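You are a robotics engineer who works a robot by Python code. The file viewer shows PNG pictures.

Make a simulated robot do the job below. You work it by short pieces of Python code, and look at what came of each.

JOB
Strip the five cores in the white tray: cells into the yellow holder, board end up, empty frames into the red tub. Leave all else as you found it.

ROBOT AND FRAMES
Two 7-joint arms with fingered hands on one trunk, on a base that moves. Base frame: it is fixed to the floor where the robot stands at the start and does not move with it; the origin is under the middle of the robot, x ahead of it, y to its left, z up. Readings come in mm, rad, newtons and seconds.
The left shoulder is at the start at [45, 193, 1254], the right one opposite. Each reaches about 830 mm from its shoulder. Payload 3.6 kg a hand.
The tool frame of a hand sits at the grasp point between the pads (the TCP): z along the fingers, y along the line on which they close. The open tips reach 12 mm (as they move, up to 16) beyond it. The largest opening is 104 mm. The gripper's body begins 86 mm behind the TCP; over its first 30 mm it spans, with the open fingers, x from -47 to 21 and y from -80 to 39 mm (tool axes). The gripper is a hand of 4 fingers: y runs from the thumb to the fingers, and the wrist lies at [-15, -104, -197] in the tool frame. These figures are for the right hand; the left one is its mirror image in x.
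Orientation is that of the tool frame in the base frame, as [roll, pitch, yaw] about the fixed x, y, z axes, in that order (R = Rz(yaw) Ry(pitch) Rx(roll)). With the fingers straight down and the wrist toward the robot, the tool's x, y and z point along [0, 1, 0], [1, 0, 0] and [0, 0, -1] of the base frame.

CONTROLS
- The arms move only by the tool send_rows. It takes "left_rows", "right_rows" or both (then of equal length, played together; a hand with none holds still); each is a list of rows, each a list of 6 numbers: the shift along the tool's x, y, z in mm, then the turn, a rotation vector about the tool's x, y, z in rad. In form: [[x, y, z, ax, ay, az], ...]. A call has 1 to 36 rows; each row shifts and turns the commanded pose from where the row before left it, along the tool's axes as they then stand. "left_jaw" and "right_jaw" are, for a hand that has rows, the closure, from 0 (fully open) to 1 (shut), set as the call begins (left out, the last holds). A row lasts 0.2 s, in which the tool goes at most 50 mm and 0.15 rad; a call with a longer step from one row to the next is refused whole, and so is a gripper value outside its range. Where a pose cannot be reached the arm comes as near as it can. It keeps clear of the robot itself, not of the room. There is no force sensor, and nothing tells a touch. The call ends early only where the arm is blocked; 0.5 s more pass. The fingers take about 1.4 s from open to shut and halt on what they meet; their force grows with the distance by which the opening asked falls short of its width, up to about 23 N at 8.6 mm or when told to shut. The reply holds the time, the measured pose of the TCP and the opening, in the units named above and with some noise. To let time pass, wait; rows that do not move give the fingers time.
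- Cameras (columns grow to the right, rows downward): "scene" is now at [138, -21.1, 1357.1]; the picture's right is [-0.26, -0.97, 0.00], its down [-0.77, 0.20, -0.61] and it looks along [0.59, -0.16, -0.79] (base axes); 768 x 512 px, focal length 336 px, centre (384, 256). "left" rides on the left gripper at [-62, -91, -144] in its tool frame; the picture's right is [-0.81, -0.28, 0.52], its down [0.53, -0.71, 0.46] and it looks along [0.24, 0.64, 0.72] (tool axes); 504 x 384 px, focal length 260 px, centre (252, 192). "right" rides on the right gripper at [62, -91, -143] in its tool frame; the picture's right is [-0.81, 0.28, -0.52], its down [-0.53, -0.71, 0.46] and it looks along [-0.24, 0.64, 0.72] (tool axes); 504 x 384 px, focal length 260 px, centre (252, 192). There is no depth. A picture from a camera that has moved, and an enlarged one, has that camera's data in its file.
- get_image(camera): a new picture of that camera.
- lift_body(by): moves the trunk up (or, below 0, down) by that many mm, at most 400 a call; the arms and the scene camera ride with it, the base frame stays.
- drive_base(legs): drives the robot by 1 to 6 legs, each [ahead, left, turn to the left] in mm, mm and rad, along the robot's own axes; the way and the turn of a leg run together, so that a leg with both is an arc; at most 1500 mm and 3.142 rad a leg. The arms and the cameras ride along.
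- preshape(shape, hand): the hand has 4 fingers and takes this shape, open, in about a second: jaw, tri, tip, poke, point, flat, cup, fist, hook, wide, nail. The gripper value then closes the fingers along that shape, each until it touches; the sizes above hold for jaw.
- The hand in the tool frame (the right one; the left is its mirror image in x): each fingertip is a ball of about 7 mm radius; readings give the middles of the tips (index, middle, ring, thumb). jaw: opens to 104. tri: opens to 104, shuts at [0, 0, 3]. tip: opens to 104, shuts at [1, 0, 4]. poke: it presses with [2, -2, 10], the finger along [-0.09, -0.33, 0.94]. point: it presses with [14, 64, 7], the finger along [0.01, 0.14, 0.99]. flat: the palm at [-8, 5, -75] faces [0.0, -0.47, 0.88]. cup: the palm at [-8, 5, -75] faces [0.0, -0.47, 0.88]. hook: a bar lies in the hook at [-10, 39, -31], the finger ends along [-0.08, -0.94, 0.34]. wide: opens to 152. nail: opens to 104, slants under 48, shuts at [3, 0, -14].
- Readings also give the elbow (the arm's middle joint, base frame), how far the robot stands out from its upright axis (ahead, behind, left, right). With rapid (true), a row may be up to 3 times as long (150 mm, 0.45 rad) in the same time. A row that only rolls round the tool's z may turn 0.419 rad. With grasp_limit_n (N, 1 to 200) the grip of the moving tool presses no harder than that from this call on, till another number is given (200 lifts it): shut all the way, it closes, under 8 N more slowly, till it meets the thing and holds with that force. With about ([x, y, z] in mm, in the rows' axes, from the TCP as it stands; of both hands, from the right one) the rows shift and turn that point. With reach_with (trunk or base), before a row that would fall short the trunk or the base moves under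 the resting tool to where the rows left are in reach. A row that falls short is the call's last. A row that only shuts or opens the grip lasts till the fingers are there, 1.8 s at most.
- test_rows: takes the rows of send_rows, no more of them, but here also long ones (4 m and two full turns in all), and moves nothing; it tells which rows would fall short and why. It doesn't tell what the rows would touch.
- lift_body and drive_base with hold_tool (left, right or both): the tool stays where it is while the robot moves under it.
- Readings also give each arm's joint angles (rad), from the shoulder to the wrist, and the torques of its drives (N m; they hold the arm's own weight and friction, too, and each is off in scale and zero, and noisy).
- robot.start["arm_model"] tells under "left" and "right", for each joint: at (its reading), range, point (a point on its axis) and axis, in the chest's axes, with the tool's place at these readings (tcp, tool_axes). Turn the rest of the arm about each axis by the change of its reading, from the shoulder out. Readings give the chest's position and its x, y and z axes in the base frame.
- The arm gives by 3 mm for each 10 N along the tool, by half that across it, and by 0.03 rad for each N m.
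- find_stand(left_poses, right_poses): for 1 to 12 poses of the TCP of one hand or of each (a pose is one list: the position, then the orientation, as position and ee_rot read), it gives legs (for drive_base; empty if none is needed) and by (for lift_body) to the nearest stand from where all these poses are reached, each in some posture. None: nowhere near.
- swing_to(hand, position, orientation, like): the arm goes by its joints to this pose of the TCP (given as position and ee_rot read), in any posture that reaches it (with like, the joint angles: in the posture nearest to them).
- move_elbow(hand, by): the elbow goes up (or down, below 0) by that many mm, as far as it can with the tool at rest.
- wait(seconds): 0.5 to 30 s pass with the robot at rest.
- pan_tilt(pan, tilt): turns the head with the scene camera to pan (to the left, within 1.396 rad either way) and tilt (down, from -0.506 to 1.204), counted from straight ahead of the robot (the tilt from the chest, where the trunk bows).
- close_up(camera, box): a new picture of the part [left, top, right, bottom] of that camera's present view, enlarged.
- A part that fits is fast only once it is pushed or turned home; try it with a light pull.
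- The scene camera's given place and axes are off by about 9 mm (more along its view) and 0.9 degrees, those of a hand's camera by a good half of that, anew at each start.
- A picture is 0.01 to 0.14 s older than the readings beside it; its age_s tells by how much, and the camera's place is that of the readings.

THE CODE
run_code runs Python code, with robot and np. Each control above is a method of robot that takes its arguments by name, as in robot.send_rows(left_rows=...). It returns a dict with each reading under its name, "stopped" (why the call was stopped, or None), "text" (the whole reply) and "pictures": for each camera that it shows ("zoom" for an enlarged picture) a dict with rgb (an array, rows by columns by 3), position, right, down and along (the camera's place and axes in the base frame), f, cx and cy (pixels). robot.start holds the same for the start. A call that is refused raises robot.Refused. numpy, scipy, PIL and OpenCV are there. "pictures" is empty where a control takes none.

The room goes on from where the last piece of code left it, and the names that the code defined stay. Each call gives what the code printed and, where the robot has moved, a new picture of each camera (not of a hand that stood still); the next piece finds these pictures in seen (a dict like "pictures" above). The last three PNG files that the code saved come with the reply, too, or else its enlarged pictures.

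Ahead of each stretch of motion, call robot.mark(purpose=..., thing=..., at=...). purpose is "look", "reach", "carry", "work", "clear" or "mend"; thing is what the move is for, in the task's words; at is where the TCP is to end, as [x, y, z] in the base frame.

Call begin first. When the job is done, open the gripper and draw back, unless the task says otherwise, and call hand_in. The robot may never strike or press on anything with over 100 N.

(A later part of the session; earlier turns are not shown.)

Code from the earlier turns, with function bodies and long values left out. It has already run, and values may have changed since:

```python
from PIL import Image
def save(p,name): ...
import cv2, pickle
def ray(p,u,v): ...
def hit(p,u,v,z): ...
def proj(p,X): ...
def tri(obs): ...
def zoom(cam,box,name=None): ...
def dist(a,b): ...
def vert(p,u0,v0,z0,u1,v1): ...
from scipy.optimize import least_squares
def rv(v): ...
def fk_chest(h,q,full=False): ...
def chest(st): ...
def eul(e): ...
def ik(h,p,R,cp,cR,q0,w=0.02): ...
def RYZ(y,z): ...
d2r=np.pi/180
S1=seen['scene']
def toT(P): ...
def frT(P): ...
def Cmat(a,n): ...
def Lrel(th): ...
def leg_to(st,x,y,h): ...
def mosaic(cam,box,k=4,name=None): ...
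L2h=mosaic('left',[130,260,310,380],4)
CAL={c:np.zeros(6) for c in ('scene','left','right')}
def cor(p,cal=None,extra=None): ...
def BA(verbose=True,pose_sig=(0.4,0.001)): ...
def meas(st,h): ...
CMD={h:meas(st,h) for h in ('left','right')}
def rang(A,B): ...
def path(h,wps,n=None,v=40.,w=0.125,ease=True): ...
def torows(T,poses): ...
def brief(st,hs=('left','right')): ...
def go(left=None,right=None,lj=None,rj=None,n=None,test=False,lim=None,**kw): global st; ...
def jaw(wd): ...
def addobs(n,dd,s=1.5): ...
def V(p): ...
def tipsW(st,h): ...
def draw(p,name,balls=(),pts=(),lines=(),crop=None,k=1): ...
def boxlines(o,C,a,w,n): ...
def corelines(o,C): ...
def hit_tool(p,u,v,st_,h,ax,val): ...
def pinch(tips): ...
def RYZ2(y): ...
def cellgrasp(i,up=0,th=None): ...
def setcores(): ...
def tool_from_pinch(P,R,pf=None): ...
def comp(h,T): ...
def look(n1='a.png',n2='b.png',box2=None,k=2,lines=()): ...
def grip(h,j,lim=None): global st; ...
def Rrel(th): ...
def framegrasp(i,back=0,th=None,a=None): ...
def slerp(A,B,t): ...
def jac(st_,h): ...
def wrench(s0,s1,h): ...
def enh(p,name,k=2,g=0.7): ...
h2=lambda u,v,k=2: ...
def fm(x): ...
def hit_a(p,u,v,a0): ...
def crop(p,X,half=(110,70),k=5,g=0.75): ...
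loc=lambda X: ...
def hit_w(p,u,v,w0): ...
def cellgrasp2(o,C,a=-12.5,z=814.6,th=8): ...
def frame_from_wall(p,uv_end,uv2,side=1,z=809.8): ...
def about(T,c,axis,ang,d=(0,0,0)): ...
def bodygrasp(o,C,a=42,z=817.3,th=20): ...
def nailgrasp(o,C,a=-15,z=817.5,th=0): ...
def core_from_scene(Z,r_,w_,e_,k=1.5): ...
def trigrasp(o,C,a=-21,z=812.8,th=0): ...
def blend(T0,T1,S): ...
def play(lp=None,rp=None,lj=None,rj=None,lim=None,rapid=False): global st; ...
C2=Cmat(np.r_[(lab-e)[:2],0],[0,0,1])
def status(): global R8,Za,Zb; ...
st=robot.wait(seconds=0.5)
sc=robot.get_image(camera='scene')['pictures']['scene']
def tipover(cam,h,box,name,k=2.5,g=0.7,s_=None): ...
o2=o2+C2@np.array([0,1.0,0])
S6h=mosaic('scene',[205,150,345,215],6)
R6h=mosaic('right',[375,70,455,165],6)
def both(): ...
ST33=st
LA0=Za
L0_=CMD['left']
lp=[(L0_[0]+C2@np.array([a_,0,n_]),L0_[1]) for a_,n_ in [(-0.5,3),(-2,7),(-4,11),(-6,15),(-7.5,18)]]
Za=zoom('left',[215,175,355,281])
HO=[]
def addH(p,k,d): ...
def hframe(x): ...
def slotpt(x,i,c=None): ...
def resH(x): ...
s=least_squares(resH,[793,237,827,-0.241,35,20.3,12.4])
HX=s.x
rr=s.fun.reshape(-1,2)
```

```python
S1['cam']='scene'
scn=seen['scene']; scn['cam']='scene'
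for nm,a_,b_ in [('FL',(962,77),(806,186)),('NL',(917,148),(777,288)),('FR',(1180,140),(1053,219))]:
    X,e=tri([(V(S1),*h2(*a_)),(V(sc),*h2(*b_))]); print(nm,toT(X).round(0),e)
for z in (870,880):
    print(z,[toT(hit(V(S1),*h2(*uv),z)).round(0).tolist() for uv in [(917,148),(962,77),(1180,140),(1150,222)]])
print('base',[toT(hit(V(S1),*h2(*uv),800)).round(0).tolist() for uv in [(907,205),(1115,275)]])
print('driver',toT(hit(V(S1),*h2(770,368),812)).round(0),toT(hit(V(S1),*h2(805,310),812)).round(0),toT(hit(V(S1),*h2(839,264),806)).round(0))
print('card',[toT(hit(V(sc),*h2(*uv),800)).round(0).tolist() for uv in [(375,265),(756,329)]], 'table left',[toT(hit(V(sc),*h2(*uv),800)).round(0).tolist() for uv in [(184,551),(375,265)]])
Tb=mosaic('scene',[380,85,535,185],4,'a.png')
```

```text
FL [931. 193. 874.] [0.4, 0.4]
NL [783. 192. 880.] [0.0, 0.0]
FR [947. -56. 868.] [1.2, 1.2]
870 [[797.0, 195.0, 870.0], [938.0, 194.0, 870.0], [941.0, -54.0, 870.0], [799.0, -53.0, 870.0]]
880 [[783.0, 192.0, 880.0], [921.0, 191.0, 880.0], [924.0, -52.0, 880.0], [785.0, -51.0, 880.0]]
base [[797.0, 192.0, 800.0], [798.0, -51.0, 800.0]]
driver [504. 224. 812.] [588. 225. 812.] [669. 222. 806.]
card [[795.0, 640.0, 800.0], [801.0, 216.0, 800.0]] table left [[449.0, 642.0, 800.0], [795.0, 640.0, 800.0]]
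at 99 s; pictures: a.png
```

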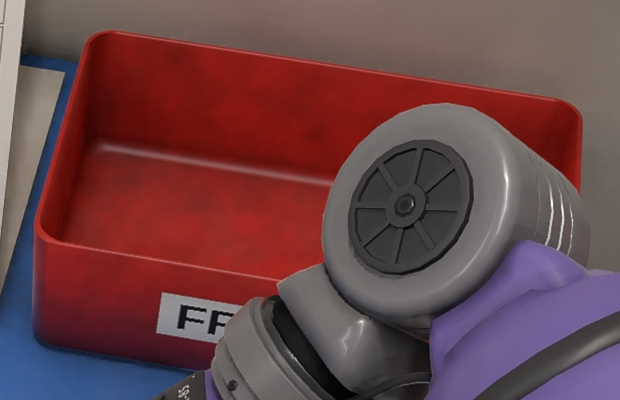

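```python
from scipy.spatial import ConvexHull
CD=dict(L=38.5,W=16.4,T=10.,r=2.5)
def cellpts(D=None,m=5):
    D=D or CD; P=[]
    for sw,sn,a0 in ((1,1,0),(-1,1,90),(-1,-1,180),(1,-1,270)):
        for t in np.linspace(0,90,m):
            P.append([sw*(D['W']/2-D['r'])+D['r']*np.cos((a0+t)*d2r),sn*(D['T']/2-D['r'])+D['r']*np.sin((a0+t)*d2r)])
    P=np.array(P); return np.c_[np.full(len(P),-7.),P],np.c_[np.full(len(P),-7-D['L']),P]   # origin: a=0 on the cell's axis
def sdist(poly,q):
    A_=poly; B_=np.roll(poly,-1,0); E=B_-A_; N=np.c_[E[:,1],-E[:,0]]/np.linalg.norm(E,axis=1)[:,None]
    if ((poly.mean(0)-A_)*N).sum(1).mean()>0: N=-N
    return np.array([((x-A_)*N).sum(1).max() for x in q])
def cellsil(p,o,C,D=None):
    F_,B_=cellpts(D); U=proj(V(p),o+np.vstack([F_,B_])@C.T); return U[ConvexHull(U).vertices]
def celllines(o,C,D=None):
    F_,B_=cellpts(D); Ls=[]
    for Q_ in (F_,B_):
        W_=o+Q_@C.T; Ls+=[(W_[i],W_[(i+1)%len(W_)]) for i in range(len(W_))]
    return Ls
def drawcell(p,name,o,C,k=2,g=0.7,D=None,extra=()):
    im=cv2.resize((255*(p['rgb']/255.)**g).astype(np.uint8),None,fx=k,fy=k,interpolation=cv2.INTER_CUBIC)
    I=lambda u:tuple(int(round(((x+.5)*k-.5)*16)) for x in u)
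    for A_,B_ in celllines(o,C,D): cv2.line(im,I(proj(V(p),A_)),I(proj(V(p),B_)),(0,255,255),1,cv2.LINE_AA,4)
    for A_,B_ in extra: cv2.line(im,I(proj(V(p),A_)),I(proj(V(p),B_)),(255,0,255),1,cv2.LINE_AA,4)
    S_=cellsil(p,o,C,D)
    for i in range(len(S_)): cv2.line(im,I(S_[i]),I(S_[(i+1)%len(S_)]),(255,255,0),1,cv2.LINE_AA,4)
    Image.fromarray(im).save(name)
pm=tipsW(st,'left')[[0,3]].mean(0)
Cc=C2@rv(np.array([0,-11.5*d2r,0])); oc=pm+Cc@np.array([4.3,0,-5.5])
drawcell(Za,'a.png',oc,Cc)
pm0=tipsW(ST33,'left')[[0,3]].mean(0); drawcell(LA0,'b.png',pm0+C2@np.array([4.3,0,-5.5]),C2)
Zb=zoom('left',[245,180,329,244]); Zb['cam']='left'; enh(Zb,'c.png',2.4,0.6)
```

```text
at 99 s; pictures: a.png, b.png, c.png
```

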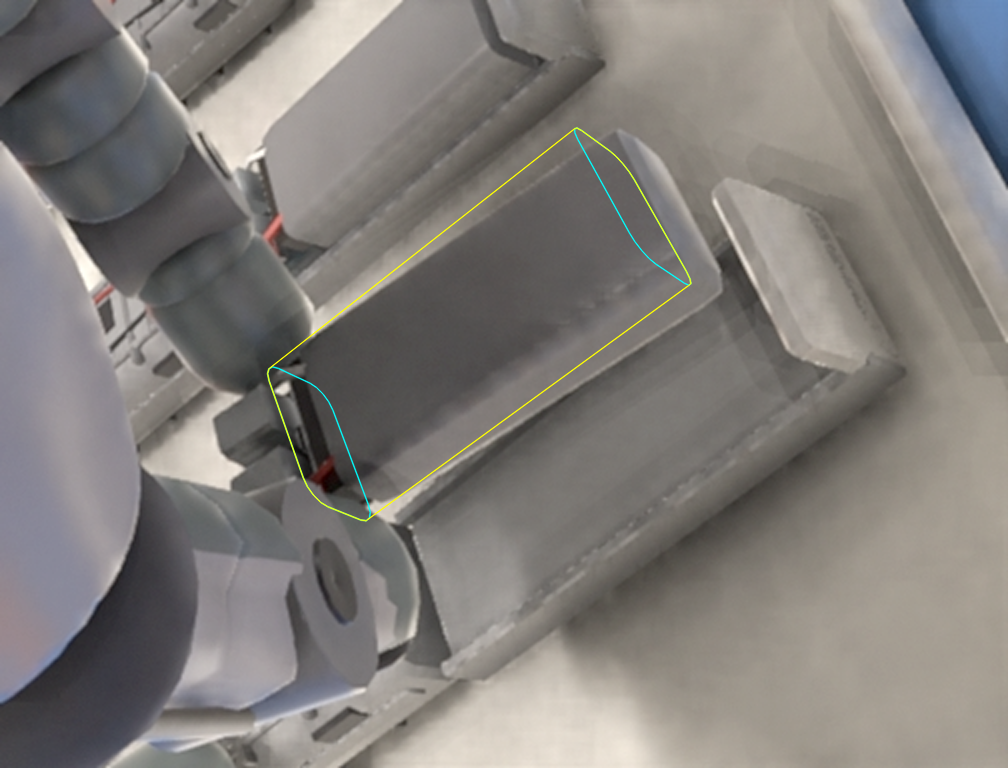

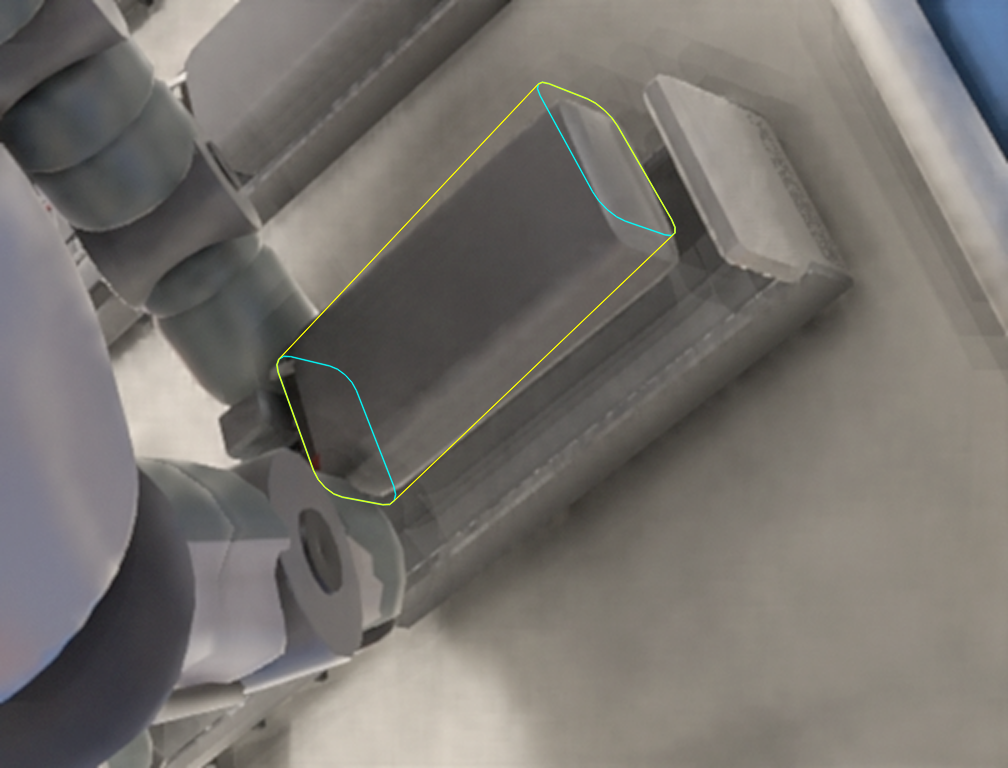

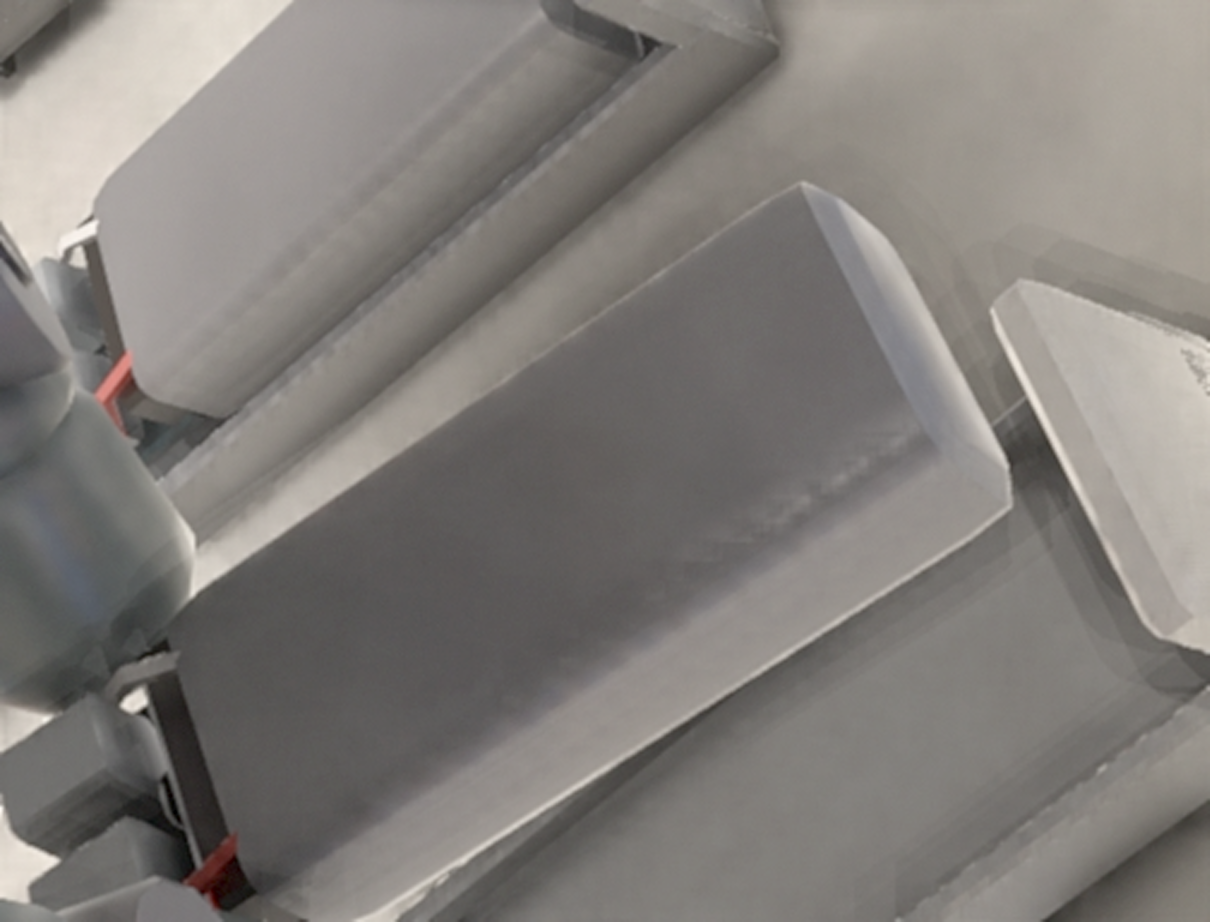

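```python
def pdist(poly,q):
    A_=poly; E=np.roll(poly,-1,0)-A_; out=[]
    for x in q:
        t=np.clip(((x-A_)*E).sum(1)/np.maximum((E*E).sum(1),1e-9),0,1); out.append(np.linalg.norm(A_+t[:,None]*E-x,axis=1).min())
    return np.array(out)*np.sign(sdist(poly,q))
def cellres(p,k,o,C,side=(),far=(),front=(),D=None):
    F_,B_=cellpts(D); Vp=V(p); sc_=np.linalg.norm(o-Vp['position'])/p['f']; r_=[]
    cv=lambda L_:np.array([h2(u,v,k) for u,v in L_])
    if len(side): r_.append(sdist(cellsil(p,o,C,D),cv(side)))
    if len(far): r_.append(pdist(proj(Vp,o+B_@C.T),cv(far)))
    if len(front): r_.append(pdist(proj(Vp,o+F_@C.T),cv(front)))
    return np.concatenate(r_)*sc_
E1=dict(side=[(200,590),(500,383),(780,197),(950,548),(700,715),(450,873)],far=[(804,184),(845,200),(885,235),(940,335),(1000,455),(1012,490),(1008,508),(850,285),(900,380),(935,440),(975,480)],front=[(172,640),(200,745),(235,850),(255,890)])
E0=dict(side=[(320,322),(440,211),(555,106),(660,279),(520,390),(400,487)],far=[(565,101),(590,107),(612,120),(645,182),(675,240),(677,262),(590,165),(615,228),(640,255)],front=[(297,365),(308,410),(325,460),(355,485)])
def pose(x,pm_,Cb): C=Cb@rv(x[3:6]); return pm_+C@x[:3],C
def res(x):
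    D=dict(L=x[12],W=x[13],T=x[14],r=x[15])
    return np.r_[cellres(Zb,2.4,*pose(x[:6],pm,C2),D=D,**E1)/.15,cellres(LA0,2,*pose(x[6:12],pm0,C2),D=D,**E0)/.15,x[1]/.5,x[7]/.5,x[3]/.08,x[9]/.05,x[10]/.04,(x[13]-16.4)/.5,(x[15]-2.5)/1.,(x[0]-x[6])/1,(x[2]-x[8])/1]
s=least_squares(res,[3,0,-5.5,0,-.2,0,3,0,-5.5,0,0,0,38.5,16.4,10,2.5]); x=s.x
print(x[:3].round(1),(x[3:6]/d2r).round(1),x[6:9].round(1),(x[9:12]/d2r).round(1),x[12:].round(2),np.abs(s.fun).max().round(1))
D=dict(L=x[12],W=x[13],T=x[14],r=x[15])
drawcell(Zb,'a.png',*pose(x[:6],pm,C2),k=2.4,D=D); drawcell(LA0,'b.png',*pose(x[6:12],pm0,C2),D=D)
```

```text
[-0.1  1.  -3.9] [ -2.1 -11.7  -4.2] [ 3.1 -0.8 -5.6] [-0.8  0.1 -5.3] [37.64 16.03  8.09  1.31] 3.2
at 99 s; pictures: a.png, b.png
```

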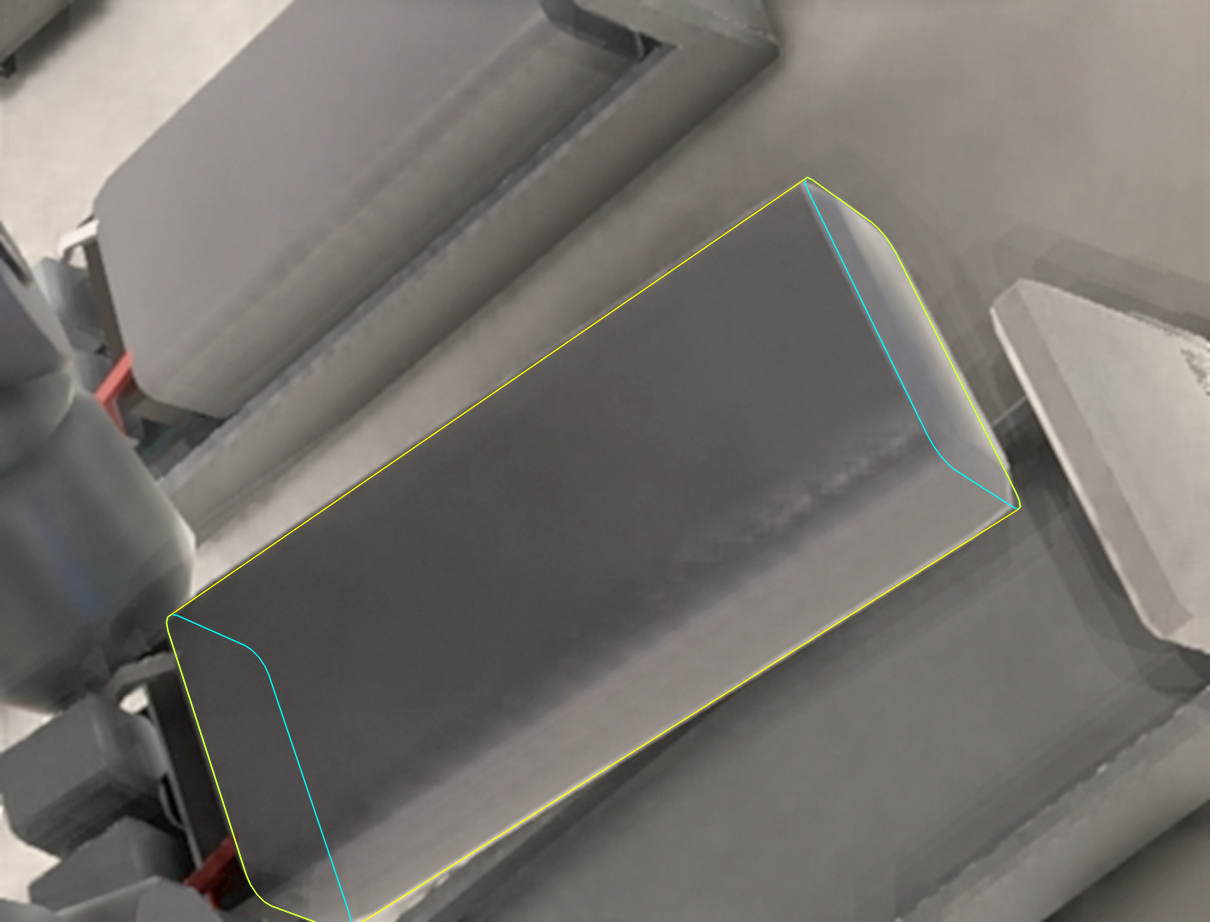

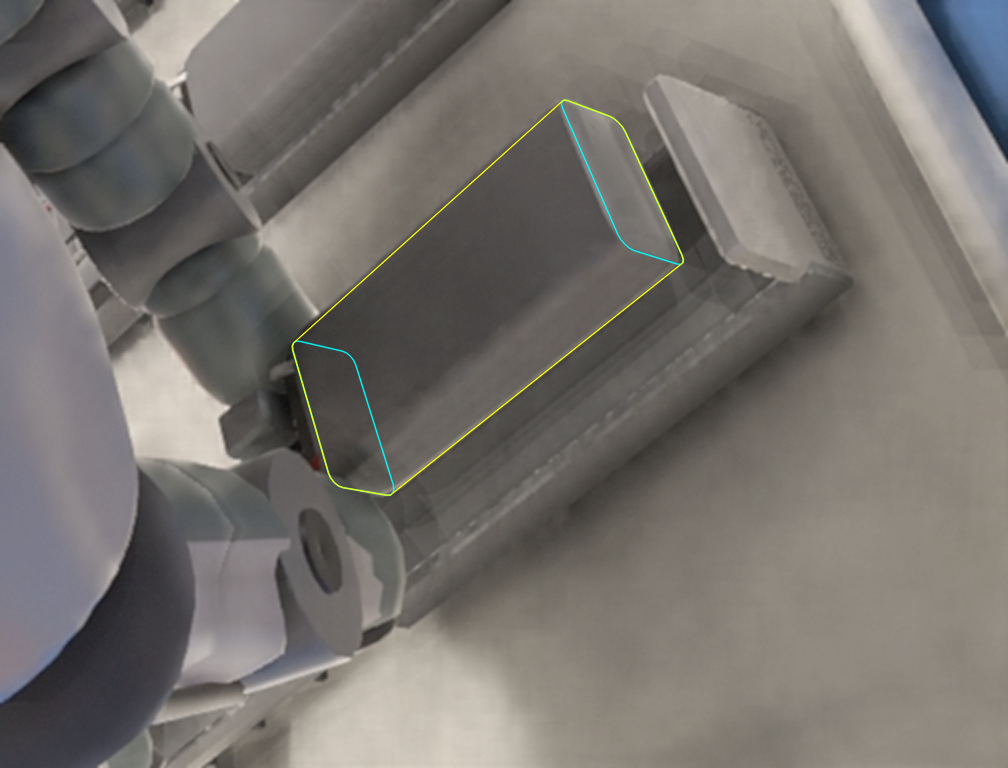

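```python
CD=dict(L=37.8,W=16.1,T=8.3,r=1.4)
RT=rv(np.array([0,0,-0.240]))   # table axes in base
def Tt(X,Y,z): return RT@np.array([X,Y,z],float)
Csite=RT@np.array([[0,-1,0],[1,0,0],[0,0,1.]])
Cc_now=C2@rv(np.array([-1.5,-11.7,-4.6])*d2r)
Rnow=meas(st,'left')[1]
Rlay=Csite@Cc_now.T@Rnow
PF=np.array([0,0,3.2])
def atp(P,R): return (np.array(P,float)-R@PF,R)
Tlay=atp(Tt(600,400,811.5),Rlay)
Rre=Csite@Lrel(30)
Tre=atp(Tt(600,396,811.5),Rre)
Cup=RT@np.array([[0,-1,0],[0,0,-1],[1,0,0.]])  # a up, w=-X, n=-Y
print(np.linalg.det(Cup),np.linalg.det(Csite))
Rin=Cup@Lrel(30)
def chain(h,Ts,q=None):
    cp_,cR_=chest(st); q=np.array(q if q is not None else st[h+'_joint angles']); prev=CMD[h]
    for T_ in Ts:
        for s_ in (.33,.66,1):
            q,e,m,el=ik(h,prev[0]+(T_[0]-prev[0])*s_,slerp(prev[1],T_[1],s_),cp_,cR_,q)
        prev=T_; print(h,np.round(toT(T_[0])),'err %.1f margin %.2f'%(e,m),q.round(2),'elbow',toT(el).round(0))
chain('left',[Tlay,Tre,atp(slotpt(HX,1)+[0,0,50],Rin),atp(slotpt(HX,1)+[0,0,12],Rin),atp(slotpt(HX,5)+[0,0,12],Rin)])
Ctub=RT@np.array([[0,1,0],[-1,0,0],[0,0,1.]])
TRg=bodygrasp(o2,C2,38,815,15)
for th in (15,0,-10):
    chain('right',[TRg,atp(Tt(880,75,915),Ctub@Rrel(th)),atp(Tt(900,75,822),Ctub@Rrel(th))])
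```

```text
1.0000000000000002 1.0000000000000002
left [600. 400. 815.] err 0.0 margin 0.46 [ 0.12  0.51 -0.02  2.05  0.18 -1.2   0.3 ] elbow [217. 440. 981.]
left [600. 398. 814.] err 0.0 margin 0.78 [ 0.05  0.72  0.12  1.73  1.27 -0.84 -0.03] elbow [ 209.  497. 1022.]
left [698. 461. 883.] err 0.0 margin 0.67 [ 0.46  0.27 -0.22  1.73 -0.75 -1.27 -0.07] elbow [314. 365. 958.]
left [698. 461. 845.] err 0.0 margin 0.63 [ 0.45  0.23 -0.21  1.61 -0.82 -1.17  0.02] elbow [309. 354. 954.]
left [698. 327. 845.] err 0.0 margin 0.45 [ 0.53  0.05 -0.46  1.53 -0.99 -1.39  0.13] elbow [334. 291. 953.]
right [589. 119. 818.] err 0.0 margin 0.77 [ 1.19  0.37 -1.27  1.34  1.59 -1.18 -0.89] elbow [ 476. -184. 1062.]
right [880.  75. 918.] err 0.0 margin 0.61 [ 1.45  0.21 -1.14  0.93  0.79 -0.89  0.8 ] elbow [ 527. -138. 1128.]
right [900.  75. 825.] err 28.7 margin 0.00 [ 1.48 -0.16 -2.34  0.03  2.5  -0.48  0.1 ] elbow [ 514.  -27. 1111.]
right [589. 119. 818.] err 0.0 margin 0.77 [ 1.19  0.37 -1.27  1.34  1.59 -1.18 -0.89] elbow [ 476. -184. 1062.]
right [880.  76. 918.] err 0.0 margin 0.50 [ 1.54  0.1  -1.29  0.83  0.68 -1.02  0.84] elbow [ 538. -102. 1149.]
right [900.  76. 825.] err 21.9 margin 0.29 [ 1.55 -0.11 -1.96  0.33  1.28 -0.58  0.82] elbow [ 528.  -38. 1138.]
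right [589. 119. 818.] err 0.0 margin 0.77 [ 1.19  0.37 -1.27  1.34  1.59 -1.18 -0.89] elbow [ 476. -184. 1062.]
right [880.  76. 918.] err 0.0 margin 0.39 [ 1.59 -0.01 -1.42  0.71  0.66 -1.08  0.84] elbow [ 542.  -68. 1163.]
right [900.  76. 825.] err 33.7 margin 0.25 [ 1.52 -0.16 -1.77  0.33  0.88 -0.76  0.88] elbow [ 523.  -22. 1134.]
at 99 s; pictures: none, as the robot has not moved
```

```python
cp_,cR_=chest(st)
q0=[1.45,0.21,-1.14,0.93,0.79,-0.89,0.8]
for X in (860,875,890):
  for yaw in (0,15):
    for roll in (0,8):
        R_=rv(np.array([0,0,yaw*d2r]))@rv(-RT[:,1]*roll*d2r)@Ctub@Rrel(15)
        out=[]
        for z in (820,835):
            T_=atp(Tt(X,75,z),R_); q,e,m,el=ik('right',*T_,cp_,cR_,q0); out.append((z,round(e,1),round(q[3],2)))
        print(X,yaw,roll,out, (RT.T@R_[:,2]).round(2))
```

```text
860 0 0 [(820, np.float64(0.0), np.float64(0.78)), (835, np.float64(0.0), np.float64(0.84))] [ 0.    0.26 -0.97]
860 0 8 [(820, np.float64(0.0), np.float64(0.93)), (835, np.float64(0.0), np.float64(0.99))] [ 0.13  0.26 -0.96]
860 15 0 [(820, np.float64(0.0), np.float64(0.57)), (835, np.float64(0.0), np.float64(0.67))] [-0.07  0.25 -0.97]
860 15 8 [(820, np.float64(0.0), np.float64(0.79)), (835, np.float64(0.0), np.float64(0.86))] [ 0.06  0.28 -0.96]
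875 0 0 [(820, np.float64(0.0), np.float64(0.59)), (835, np.float64(0.0), np.float64(0.69))] [ 0.    0.26 -0.97]
875 0 8 [(820, np.float64(0.0), np.float64(0.8)), (835, np.float64(0.0), np.float64(0.87))] [ 0.13  0.26 -0.96]
875 15 0 [(820, np.float64(3.5), np.float64(0.14)), (835, np.float64(0.0), np.float64(0.4))] [-0.07  0.25 -0.97]
875 15 8 [(820, np.float64(0.0), np.float64(0.61)), (835, np.float64(0.0), np.float64(0.71))] [ 0.06  0.28 -0.96]
890 0 0 [(820, np.float64(1.7), np.float64(0.19)), (835, np.float64(0.0), np.float64(0.44))] [ 0.    0.26 -0.97]
890 0 8 [(820, np.float64(0.0), np.float64(0.63)), (835, np.float64(0.0), np.float64(0.72))] [ 0.13  0.26 -0.96]
890 15 0 [(820, np.float64(44.0), np.float64(0.03)), (835, np.float64(31.0), np.float64(0.03))] [-0.07  0.25 -0.97]
890 15 8 [(820, np.float64(0.2), np.float64(0.19)), (835, np.float64(0.0), np.float64(0.48))] [ 0.06  0.28 -0.96]
at 99 s; pictures: none, as the robot has not moved
```

```python
def hold(h,n): return [CMD[h]]*n
def pad(L_,n): return list(L_)+[L_[-1]]*(n-len(L_))
def dz(T_,d): return (T_[0]+np.array([0,0,d],float),T_[1])
L0_=CMD['left']; Rlay_c=L0_[1]@Rnow.T@Rlay if False else Rlay
w1=(L0_[0]+C2@np.array([-6,30,25]),slerp(L0_[1],Rlay,0.1))
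w2=(Tt(565,290,885),slerp(L0_[1],Rlay,0.6))
w3=dz(Tlay,24); w4=dz(Tlay,5)
lp,_=path('left',[w1,w2,w3,w4],v=42,w=0.135)
lp=[L0_]+lp
rp=pad([dz(CMD['right'],d) for d in (0,5,11,15.5,16.5)],len(lp))
print(len(lp))
robot.mark(purpose='carry',thing='cell of core 2 (to the table by the holder, to grip it for standing up)',at=[float(x) for x in Tlay[0]])
play(lp,rp,lj=1.0,lim=10)
ST37=st; both()
print(tipsW(st,'left')[[0,3]].round(1))
Za=zoom('left',[215,175,355,281]); Za['cam']='left'; enh(Za,'a.png',2,0.7)
Zb=zoom('scene',[360,215,456,320]); Zb['cam']='scene'; enh(Zb,'b.png',1.8,0.7)
```

```text
15
t 103.1 stopped None
left [678.  244.6 817. ] err [ 0.16 -0.86 -2.67] [ 0.08 -0.06  0.22] w 13.4 q [ 0.12  0.33  0.1   2.06  0.15 -1.24  0.1 ] tq [ 5.83  5.75  3.63  6.9  -0.06  0.47 -0.13]
right [597.5 -25.  830.9] err [-0.12  0.4   0.24] [-0.33  0.03  0.27] w 4.8 q [ 0.94  0.14 -0.7   1.25  1.21 -1.63 -0.93] tq [10.04 -2.59  3.4   3.99  0.48  0.25 -0.07]
L [[99.4, 275.2, 10.0], [72.4, 277.3, 11.8]] [[-0.7, 13.0, 5.0], [-0.2, -14.1, 3.6]] F [ 0.3 -1.9 -0.8]
R [[33.2, 8.5, 26.5], [34.1, -11.1, 26.9]] [[1.2, 9.2, 3.3], [0.6, -10.4, 2.6]] F [-0.8 -0.7  2.5]
[[690.8 242.4 811.8]
 [664.1 247.4 813.6]]
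at 103 s; pictures: scene, left, a.png, b.png
```

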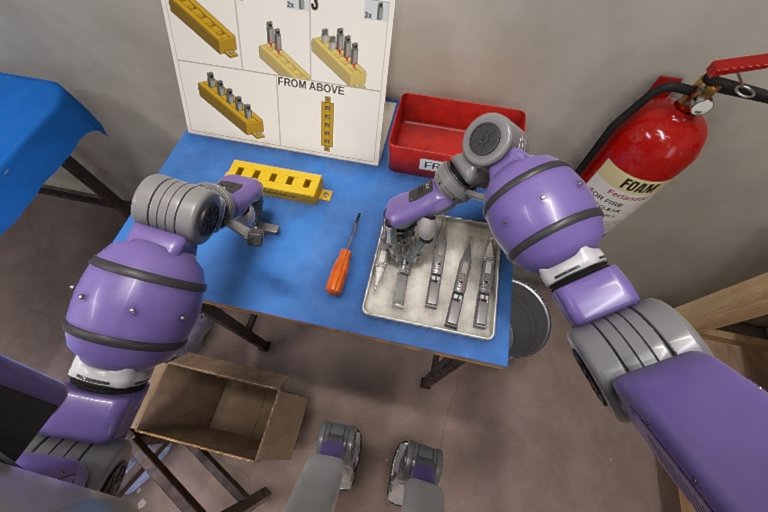

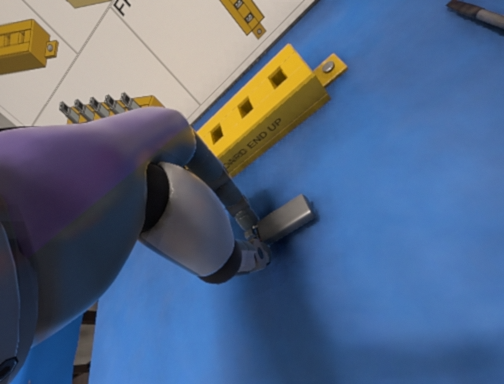

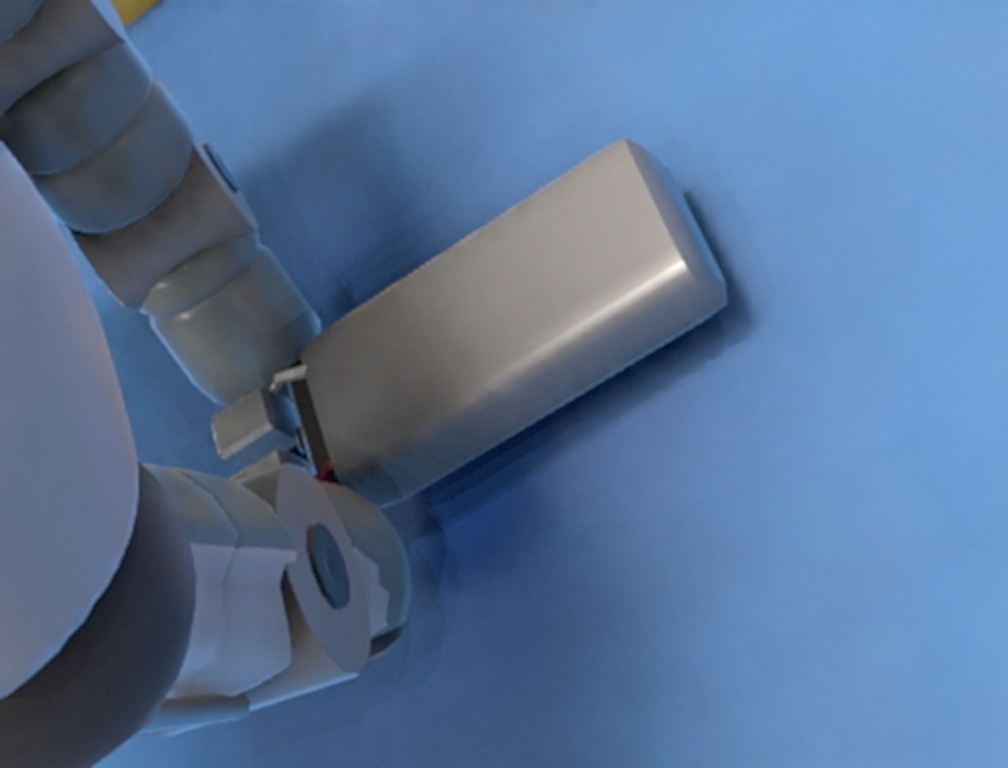

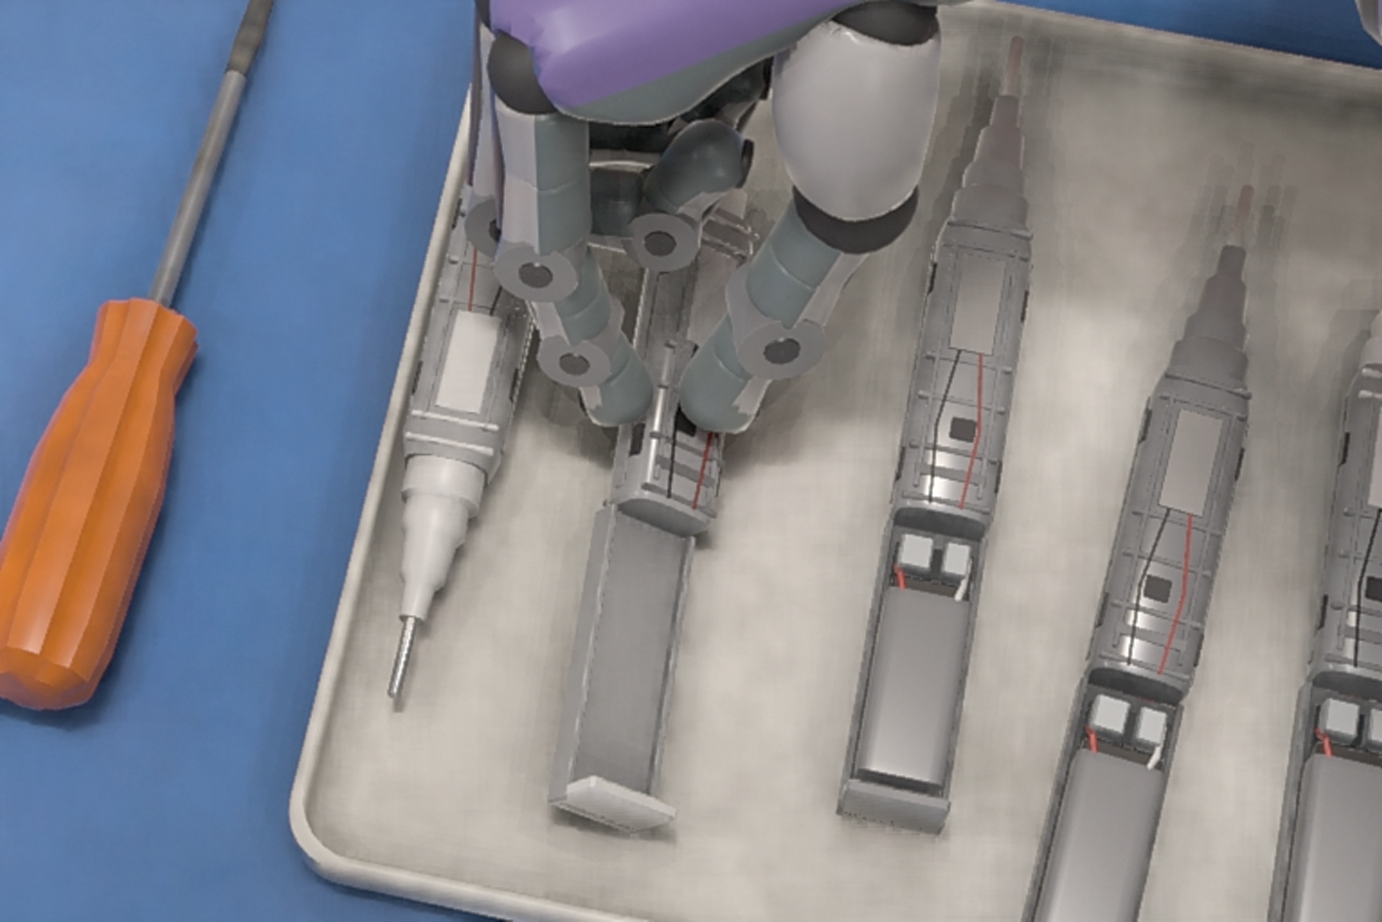

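```python
L0_=CMD['left']
Rt_=bodygrasp(o2,C2,38,828.5,14)
play([dz(L0_,-1.2),dz(L0_,-2.0),dz(L0_,-2.0)],blend(CMD['right'],Rt_,[(0.2,0.6),(0.7,1),(1,1)]),rj=jaw(30))
ST38=st; both(); print(wrench(ST37,st,'left')[0].round(1))
print(tipsW(st,'left')[[0,3]].round(1))
Za=zoom('left',[215,175,355,281]); Za['cam']='left'; enh(Za,'a.png',2,0.7)
Zb=zoom('scene',[360,215,456,320]); Zb['cam']='scene'; enh(Zb,'b.png',1.8,0.7)
Zc=zoom('scene',[232,210,296,253]); Zc['cam']='scene'; enh(Zc,'c.png',1.5,0.7)
```

```text
t 104.0 stopped None
left [678.9 245.2 817. ] err [ 1.06 -0.26 -0.67] [-0.04 -0.04  0.22] w 13.4 q [ 0.12  0.33  0.1   2.06  0.15 -1.24  0.1 ] tq [ 5.44  5.67  3.5   7.36 -0.16  0.52 -0.14]
right [601.1 -25.  832.8] err [ 0.29 -0.32  0.9 ] [-0.03 -0.02  0.06] w 30.1 q [ 0.89  0.19 -0.71  1.4   1.16 -1.56 -0.93] tq [ 9.86 -2.18  4.5   4.43  0.73  0.28 -0.02]
L [[100.2, 275.9, 10.0], [73.2, 278.0, 11.8]] [[-0.7, 13.0, 5.0], [-0.2, -14.1, 3.6]] F [ 0.7 -2.  -1.7]
R [[38.1, 21.7, 27.3], [37.9, -23.8, 27.6]] [[0.1, 22.0, 3.8], [0.4, -23.5, 3.6]] F [-1.1 -0.3  0.3]
[ 0.4 -0.2 -0.9]
[[691.7 243.  811.8]
 [665.  248.  813.6]]
at 104 s; pictures: scene, right, a.png, b.png, c.png
```

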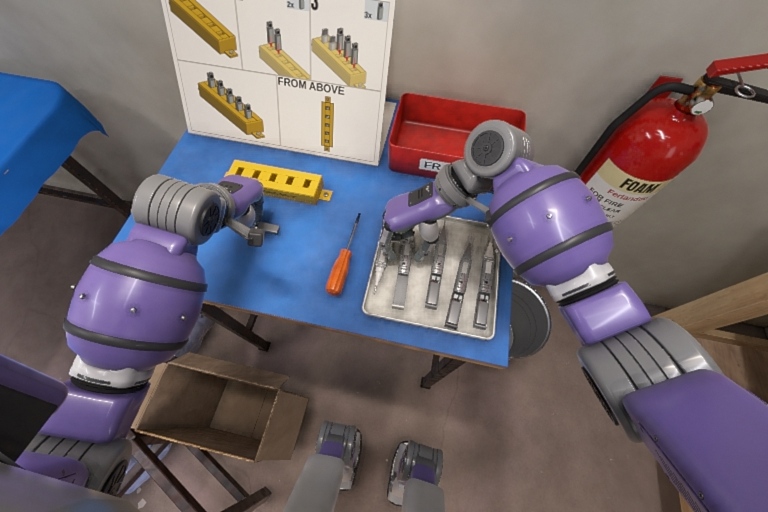

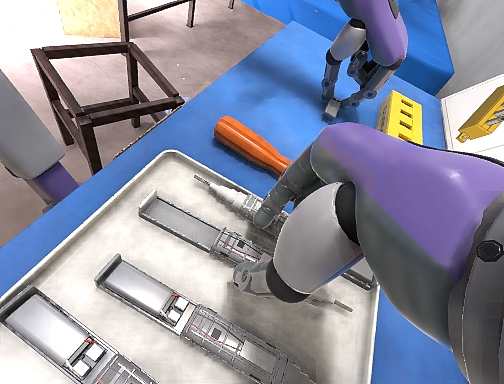

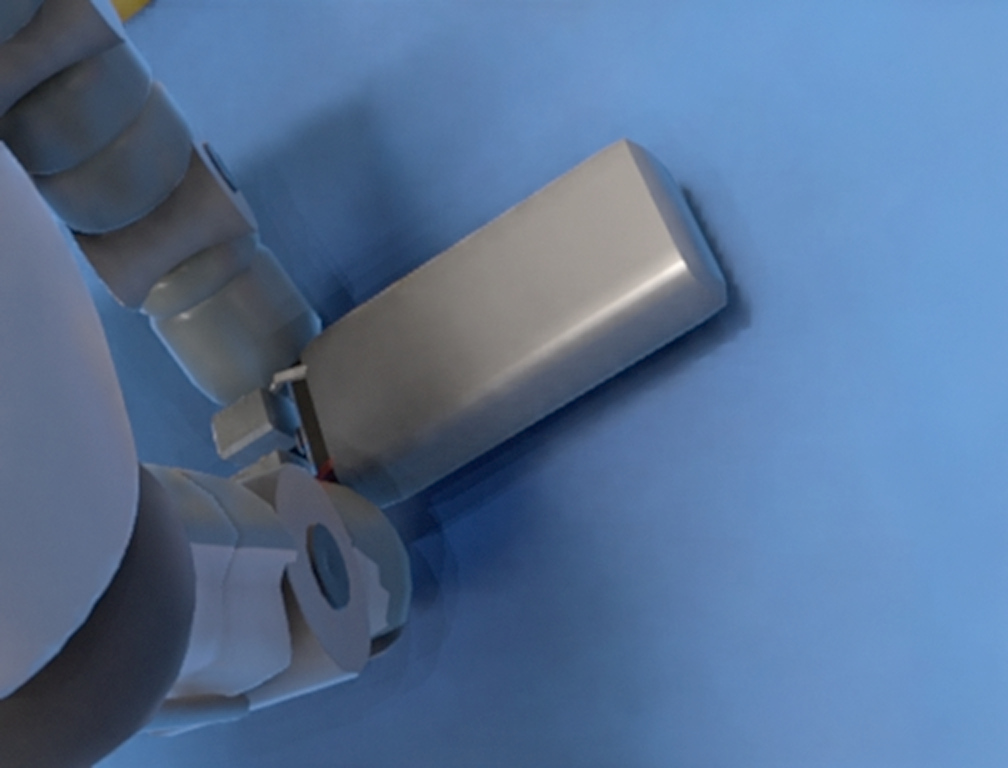

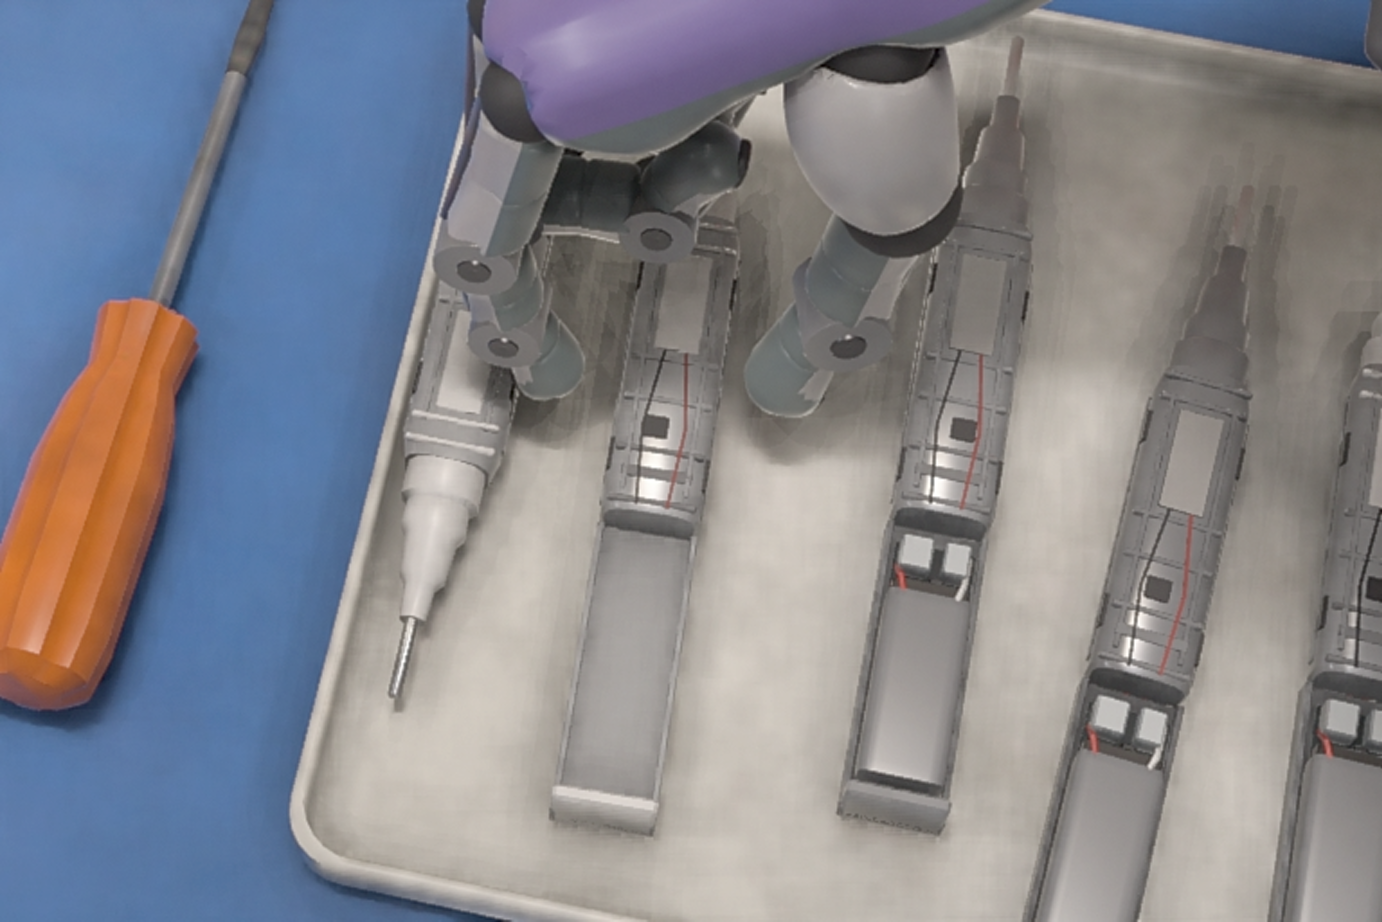

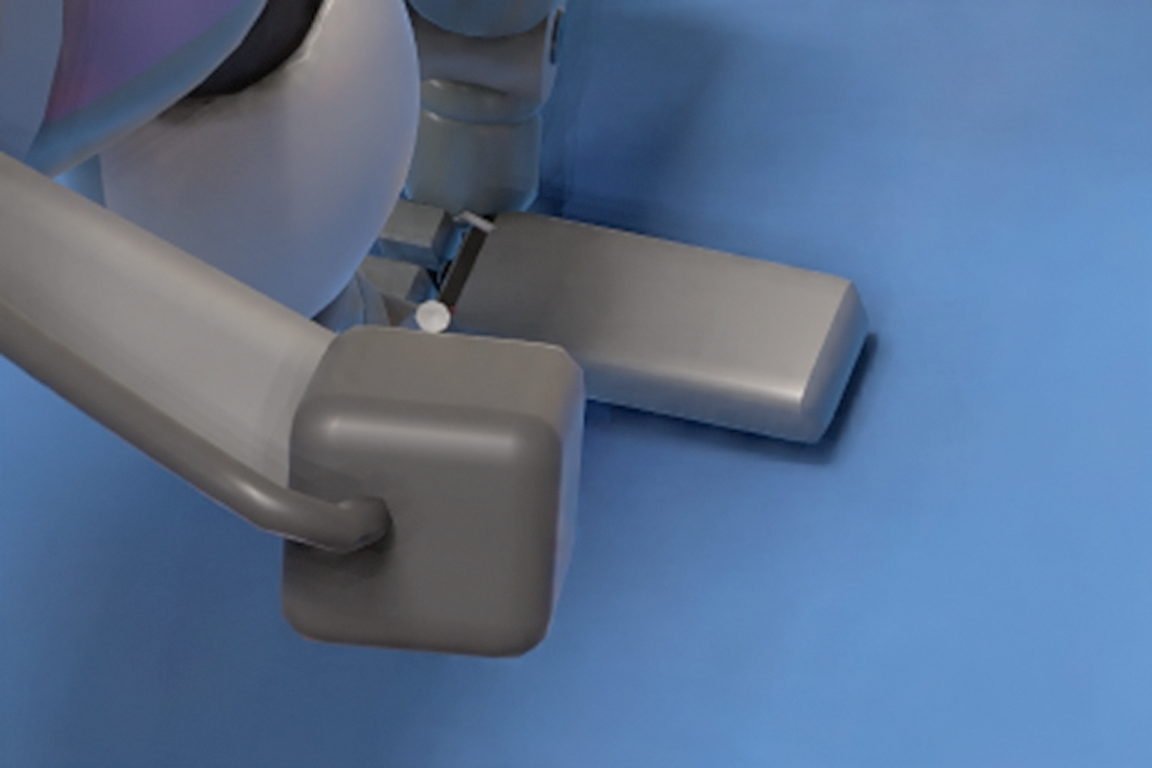

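```python
def fitcell(views,o0,C0,prior=None,free=False):
    def res(x):
        C=C0@rv(x[3:6]); o=o0+C0@x[:3]; D=dict(CD)
        if free: D.update(L=x[6],W=x[7],T=x[8])
        r_=[cellres(p,k,o,C,D=D,**E)/sg for p,k,E,sg in views]+[x[:3]/10,x[3:6]/.3]
        if prior: r_.append(prior(o,C))
        return np.concatenate(r_)
    s=least_squares(res,np.r_[np.zeros(6),[CD['L'],CD['W'],CD['T']] if free else []]); x=s.x
    print('shift',x[:3].round(1),'rot',(x[3:6]/d2r).round(1),x[6:].round(2),'rms',np.sqrt((s.fun**2).mean()).round(2))
    return o0+C0@x[:3],C0@rv(x[3:6])
Ea=dict(side=[(330,335),(480,229),(610,146),(700,322),(560,408),(410,497)],far=[(627,140),(650,155),(690,215),(722,277),(726,300),(650,195),(680,255),(705,282)],front=[(303,365),(315,420),(335,470)])
Ec=dict(side=[(520,212),(700,248),(840,278),(600,402),(720,426),(805,443)],far=[(850,282),(862,305),(866,325),(845,378),(822,438),(830,335),(803,395),(803,420)],front=[(495,222),(475,270),(455,310)])
pm=tipsW(st,'left')[[0,3]].mean(0)
oc,Cc=fitcell([(Za,2,Ea,.2),(Zc,1.5,Ec,.3)],pm+Csite@np.array([1.5,0,-4.7]),Csite,free=True)
print(toT(oc),Cc.T@(pm-oc))
oc1,Cc1=fitcell([(Za,2,Ea,.2)],pm+Csite@np.array([1.5,0,-4.7]),Csite,prior=lambda o,C:np.array([(C[:,1]@(pm-o))/.2]))
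print(toT(oc1),Cc1.T@(pm-oc1))
drawcell(Za,'a.png',oc,Cc); drawcell(Zc,'b.png',oc,Cc,k=1.5,extra=[(t+[0,0,-7],t+[0,0,7]) for t in tipsW(st,'left')[[0,3]]])
```

```text
shift [ 2.7 -2.  -2.6] rot [-0.1 -2.6  1.5] [38.26 16.11  9.29] rms 1.32
[602.14 404.52 805.39] [-3.86  2.09  7.48]
shift [1.  0.3 1. ] rot [ 1.6 -1.3  1. ] [] rms 0.7
[599.9  402.8  808.99] [-2.45 -0.1   3.76]
at 104 s; pictures: a.png, b.png
```

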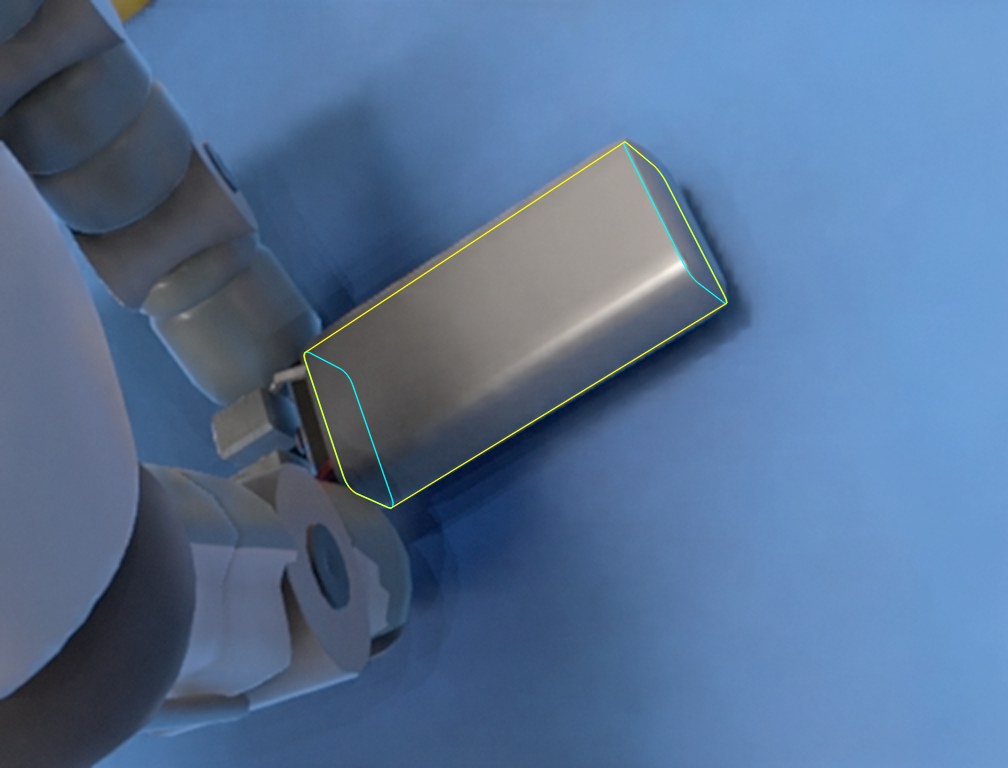

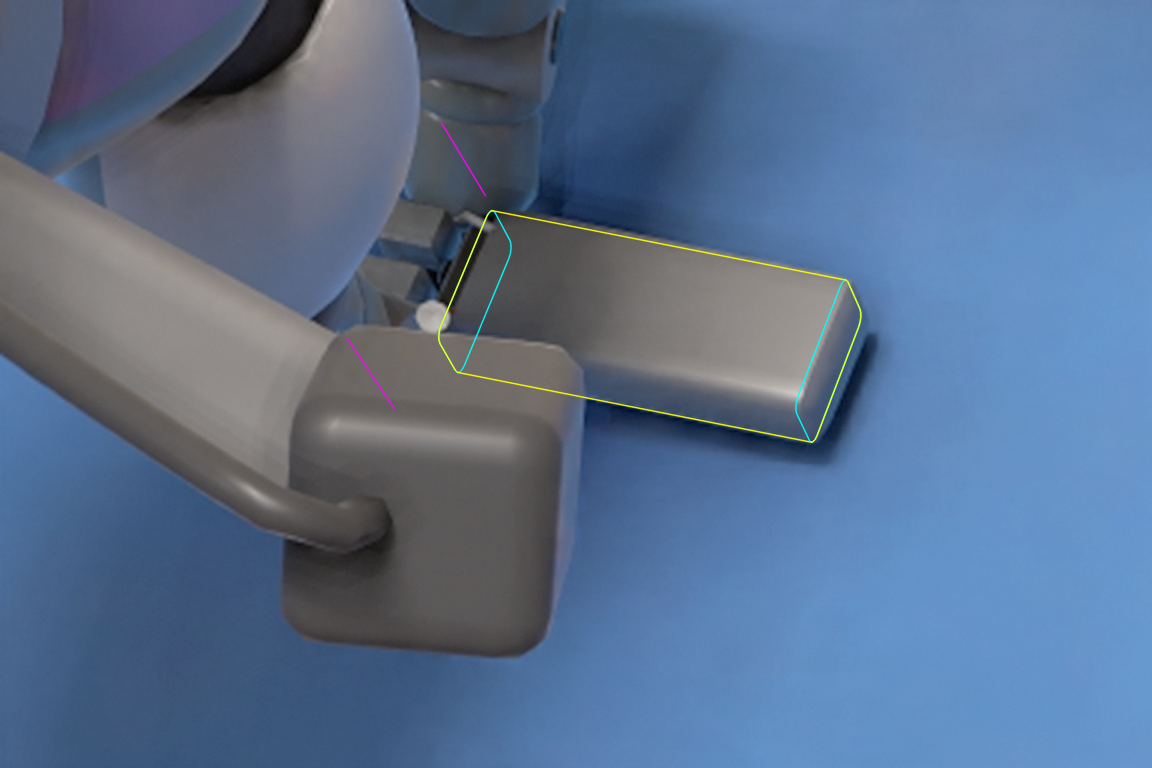

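```python
L0_=CMD['left']
TRg=comp('right',bodygrasp(o2+C2@np.array([0,-1.2,0]),C2,39,814.8,11))
play([dz(L0_,-2),dz(L0_,-3),dz(L0_,-3)],blend(CMD['right'],TRg,[(0.6,0.4),(1,0.85),(1,1)]))
ST39=st; both(); print(wrench(ST37,st,'left')[0].round(1))
print(tipsW(st,'left')[[0,3]].round(1))
Za=zoom('left',[215,175,355,281]); Za['cam']='left'; enh(Za,'a.png',2,0.7)
Zb=zoom('scene',[360,215,456,320]); Zb['cam']='scene'; enh(Zb,'b.png',1.5,0.7)
Zc=zoom('right',[305,55,389,119]); Zc['cam']='right'; enh(Zc,'c.png',2,0.8)
```

```text
t 105.1 stopped None
left [678.4 244.4 814.8] err [ 0.56 -1.06  0.13] [ 0.08 -0.06  0.22] w 13.4 q [ 0.12  0.33  0.1   2.05  0.14 -1.23  0.1 ] tq [ 5.38  5.79  3.48  7.21 -0.11  0.54 -0.13]
right [602.8 -25.  817.7] err [1.6  0.65 0.37] [-0.04  0.27  0.34] w 29.6 q [ 0.85  0.2  -0.72  1.41  1.13 -1.51 -0.97] tq [ 9.27 -2.75  3.7   4.5   0.61  0.52  0.01]
L [[99.8, 275.1, 7.8], [72.8, 277.1, 9.6]] [[-0.7, 13.0, 5.0], [-0.2, -14.1, 3.6]] F [ 0.4 -1.9 -1.3]
R [[39.8, 20.1, 12.1], [39.9, -23.6, 12.5]] [[0.2, 20.2, 3.9], [0.4, -23.5, 3.6]] F [-1.5 -1.9  2.6]
[ 0.1  0.  -0.5]
[[691.2 242.2 809.6]
 [664.5 247.2 811.4]]
at 105 s; pictures: scene, right, a.png, b.png, c.png
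```

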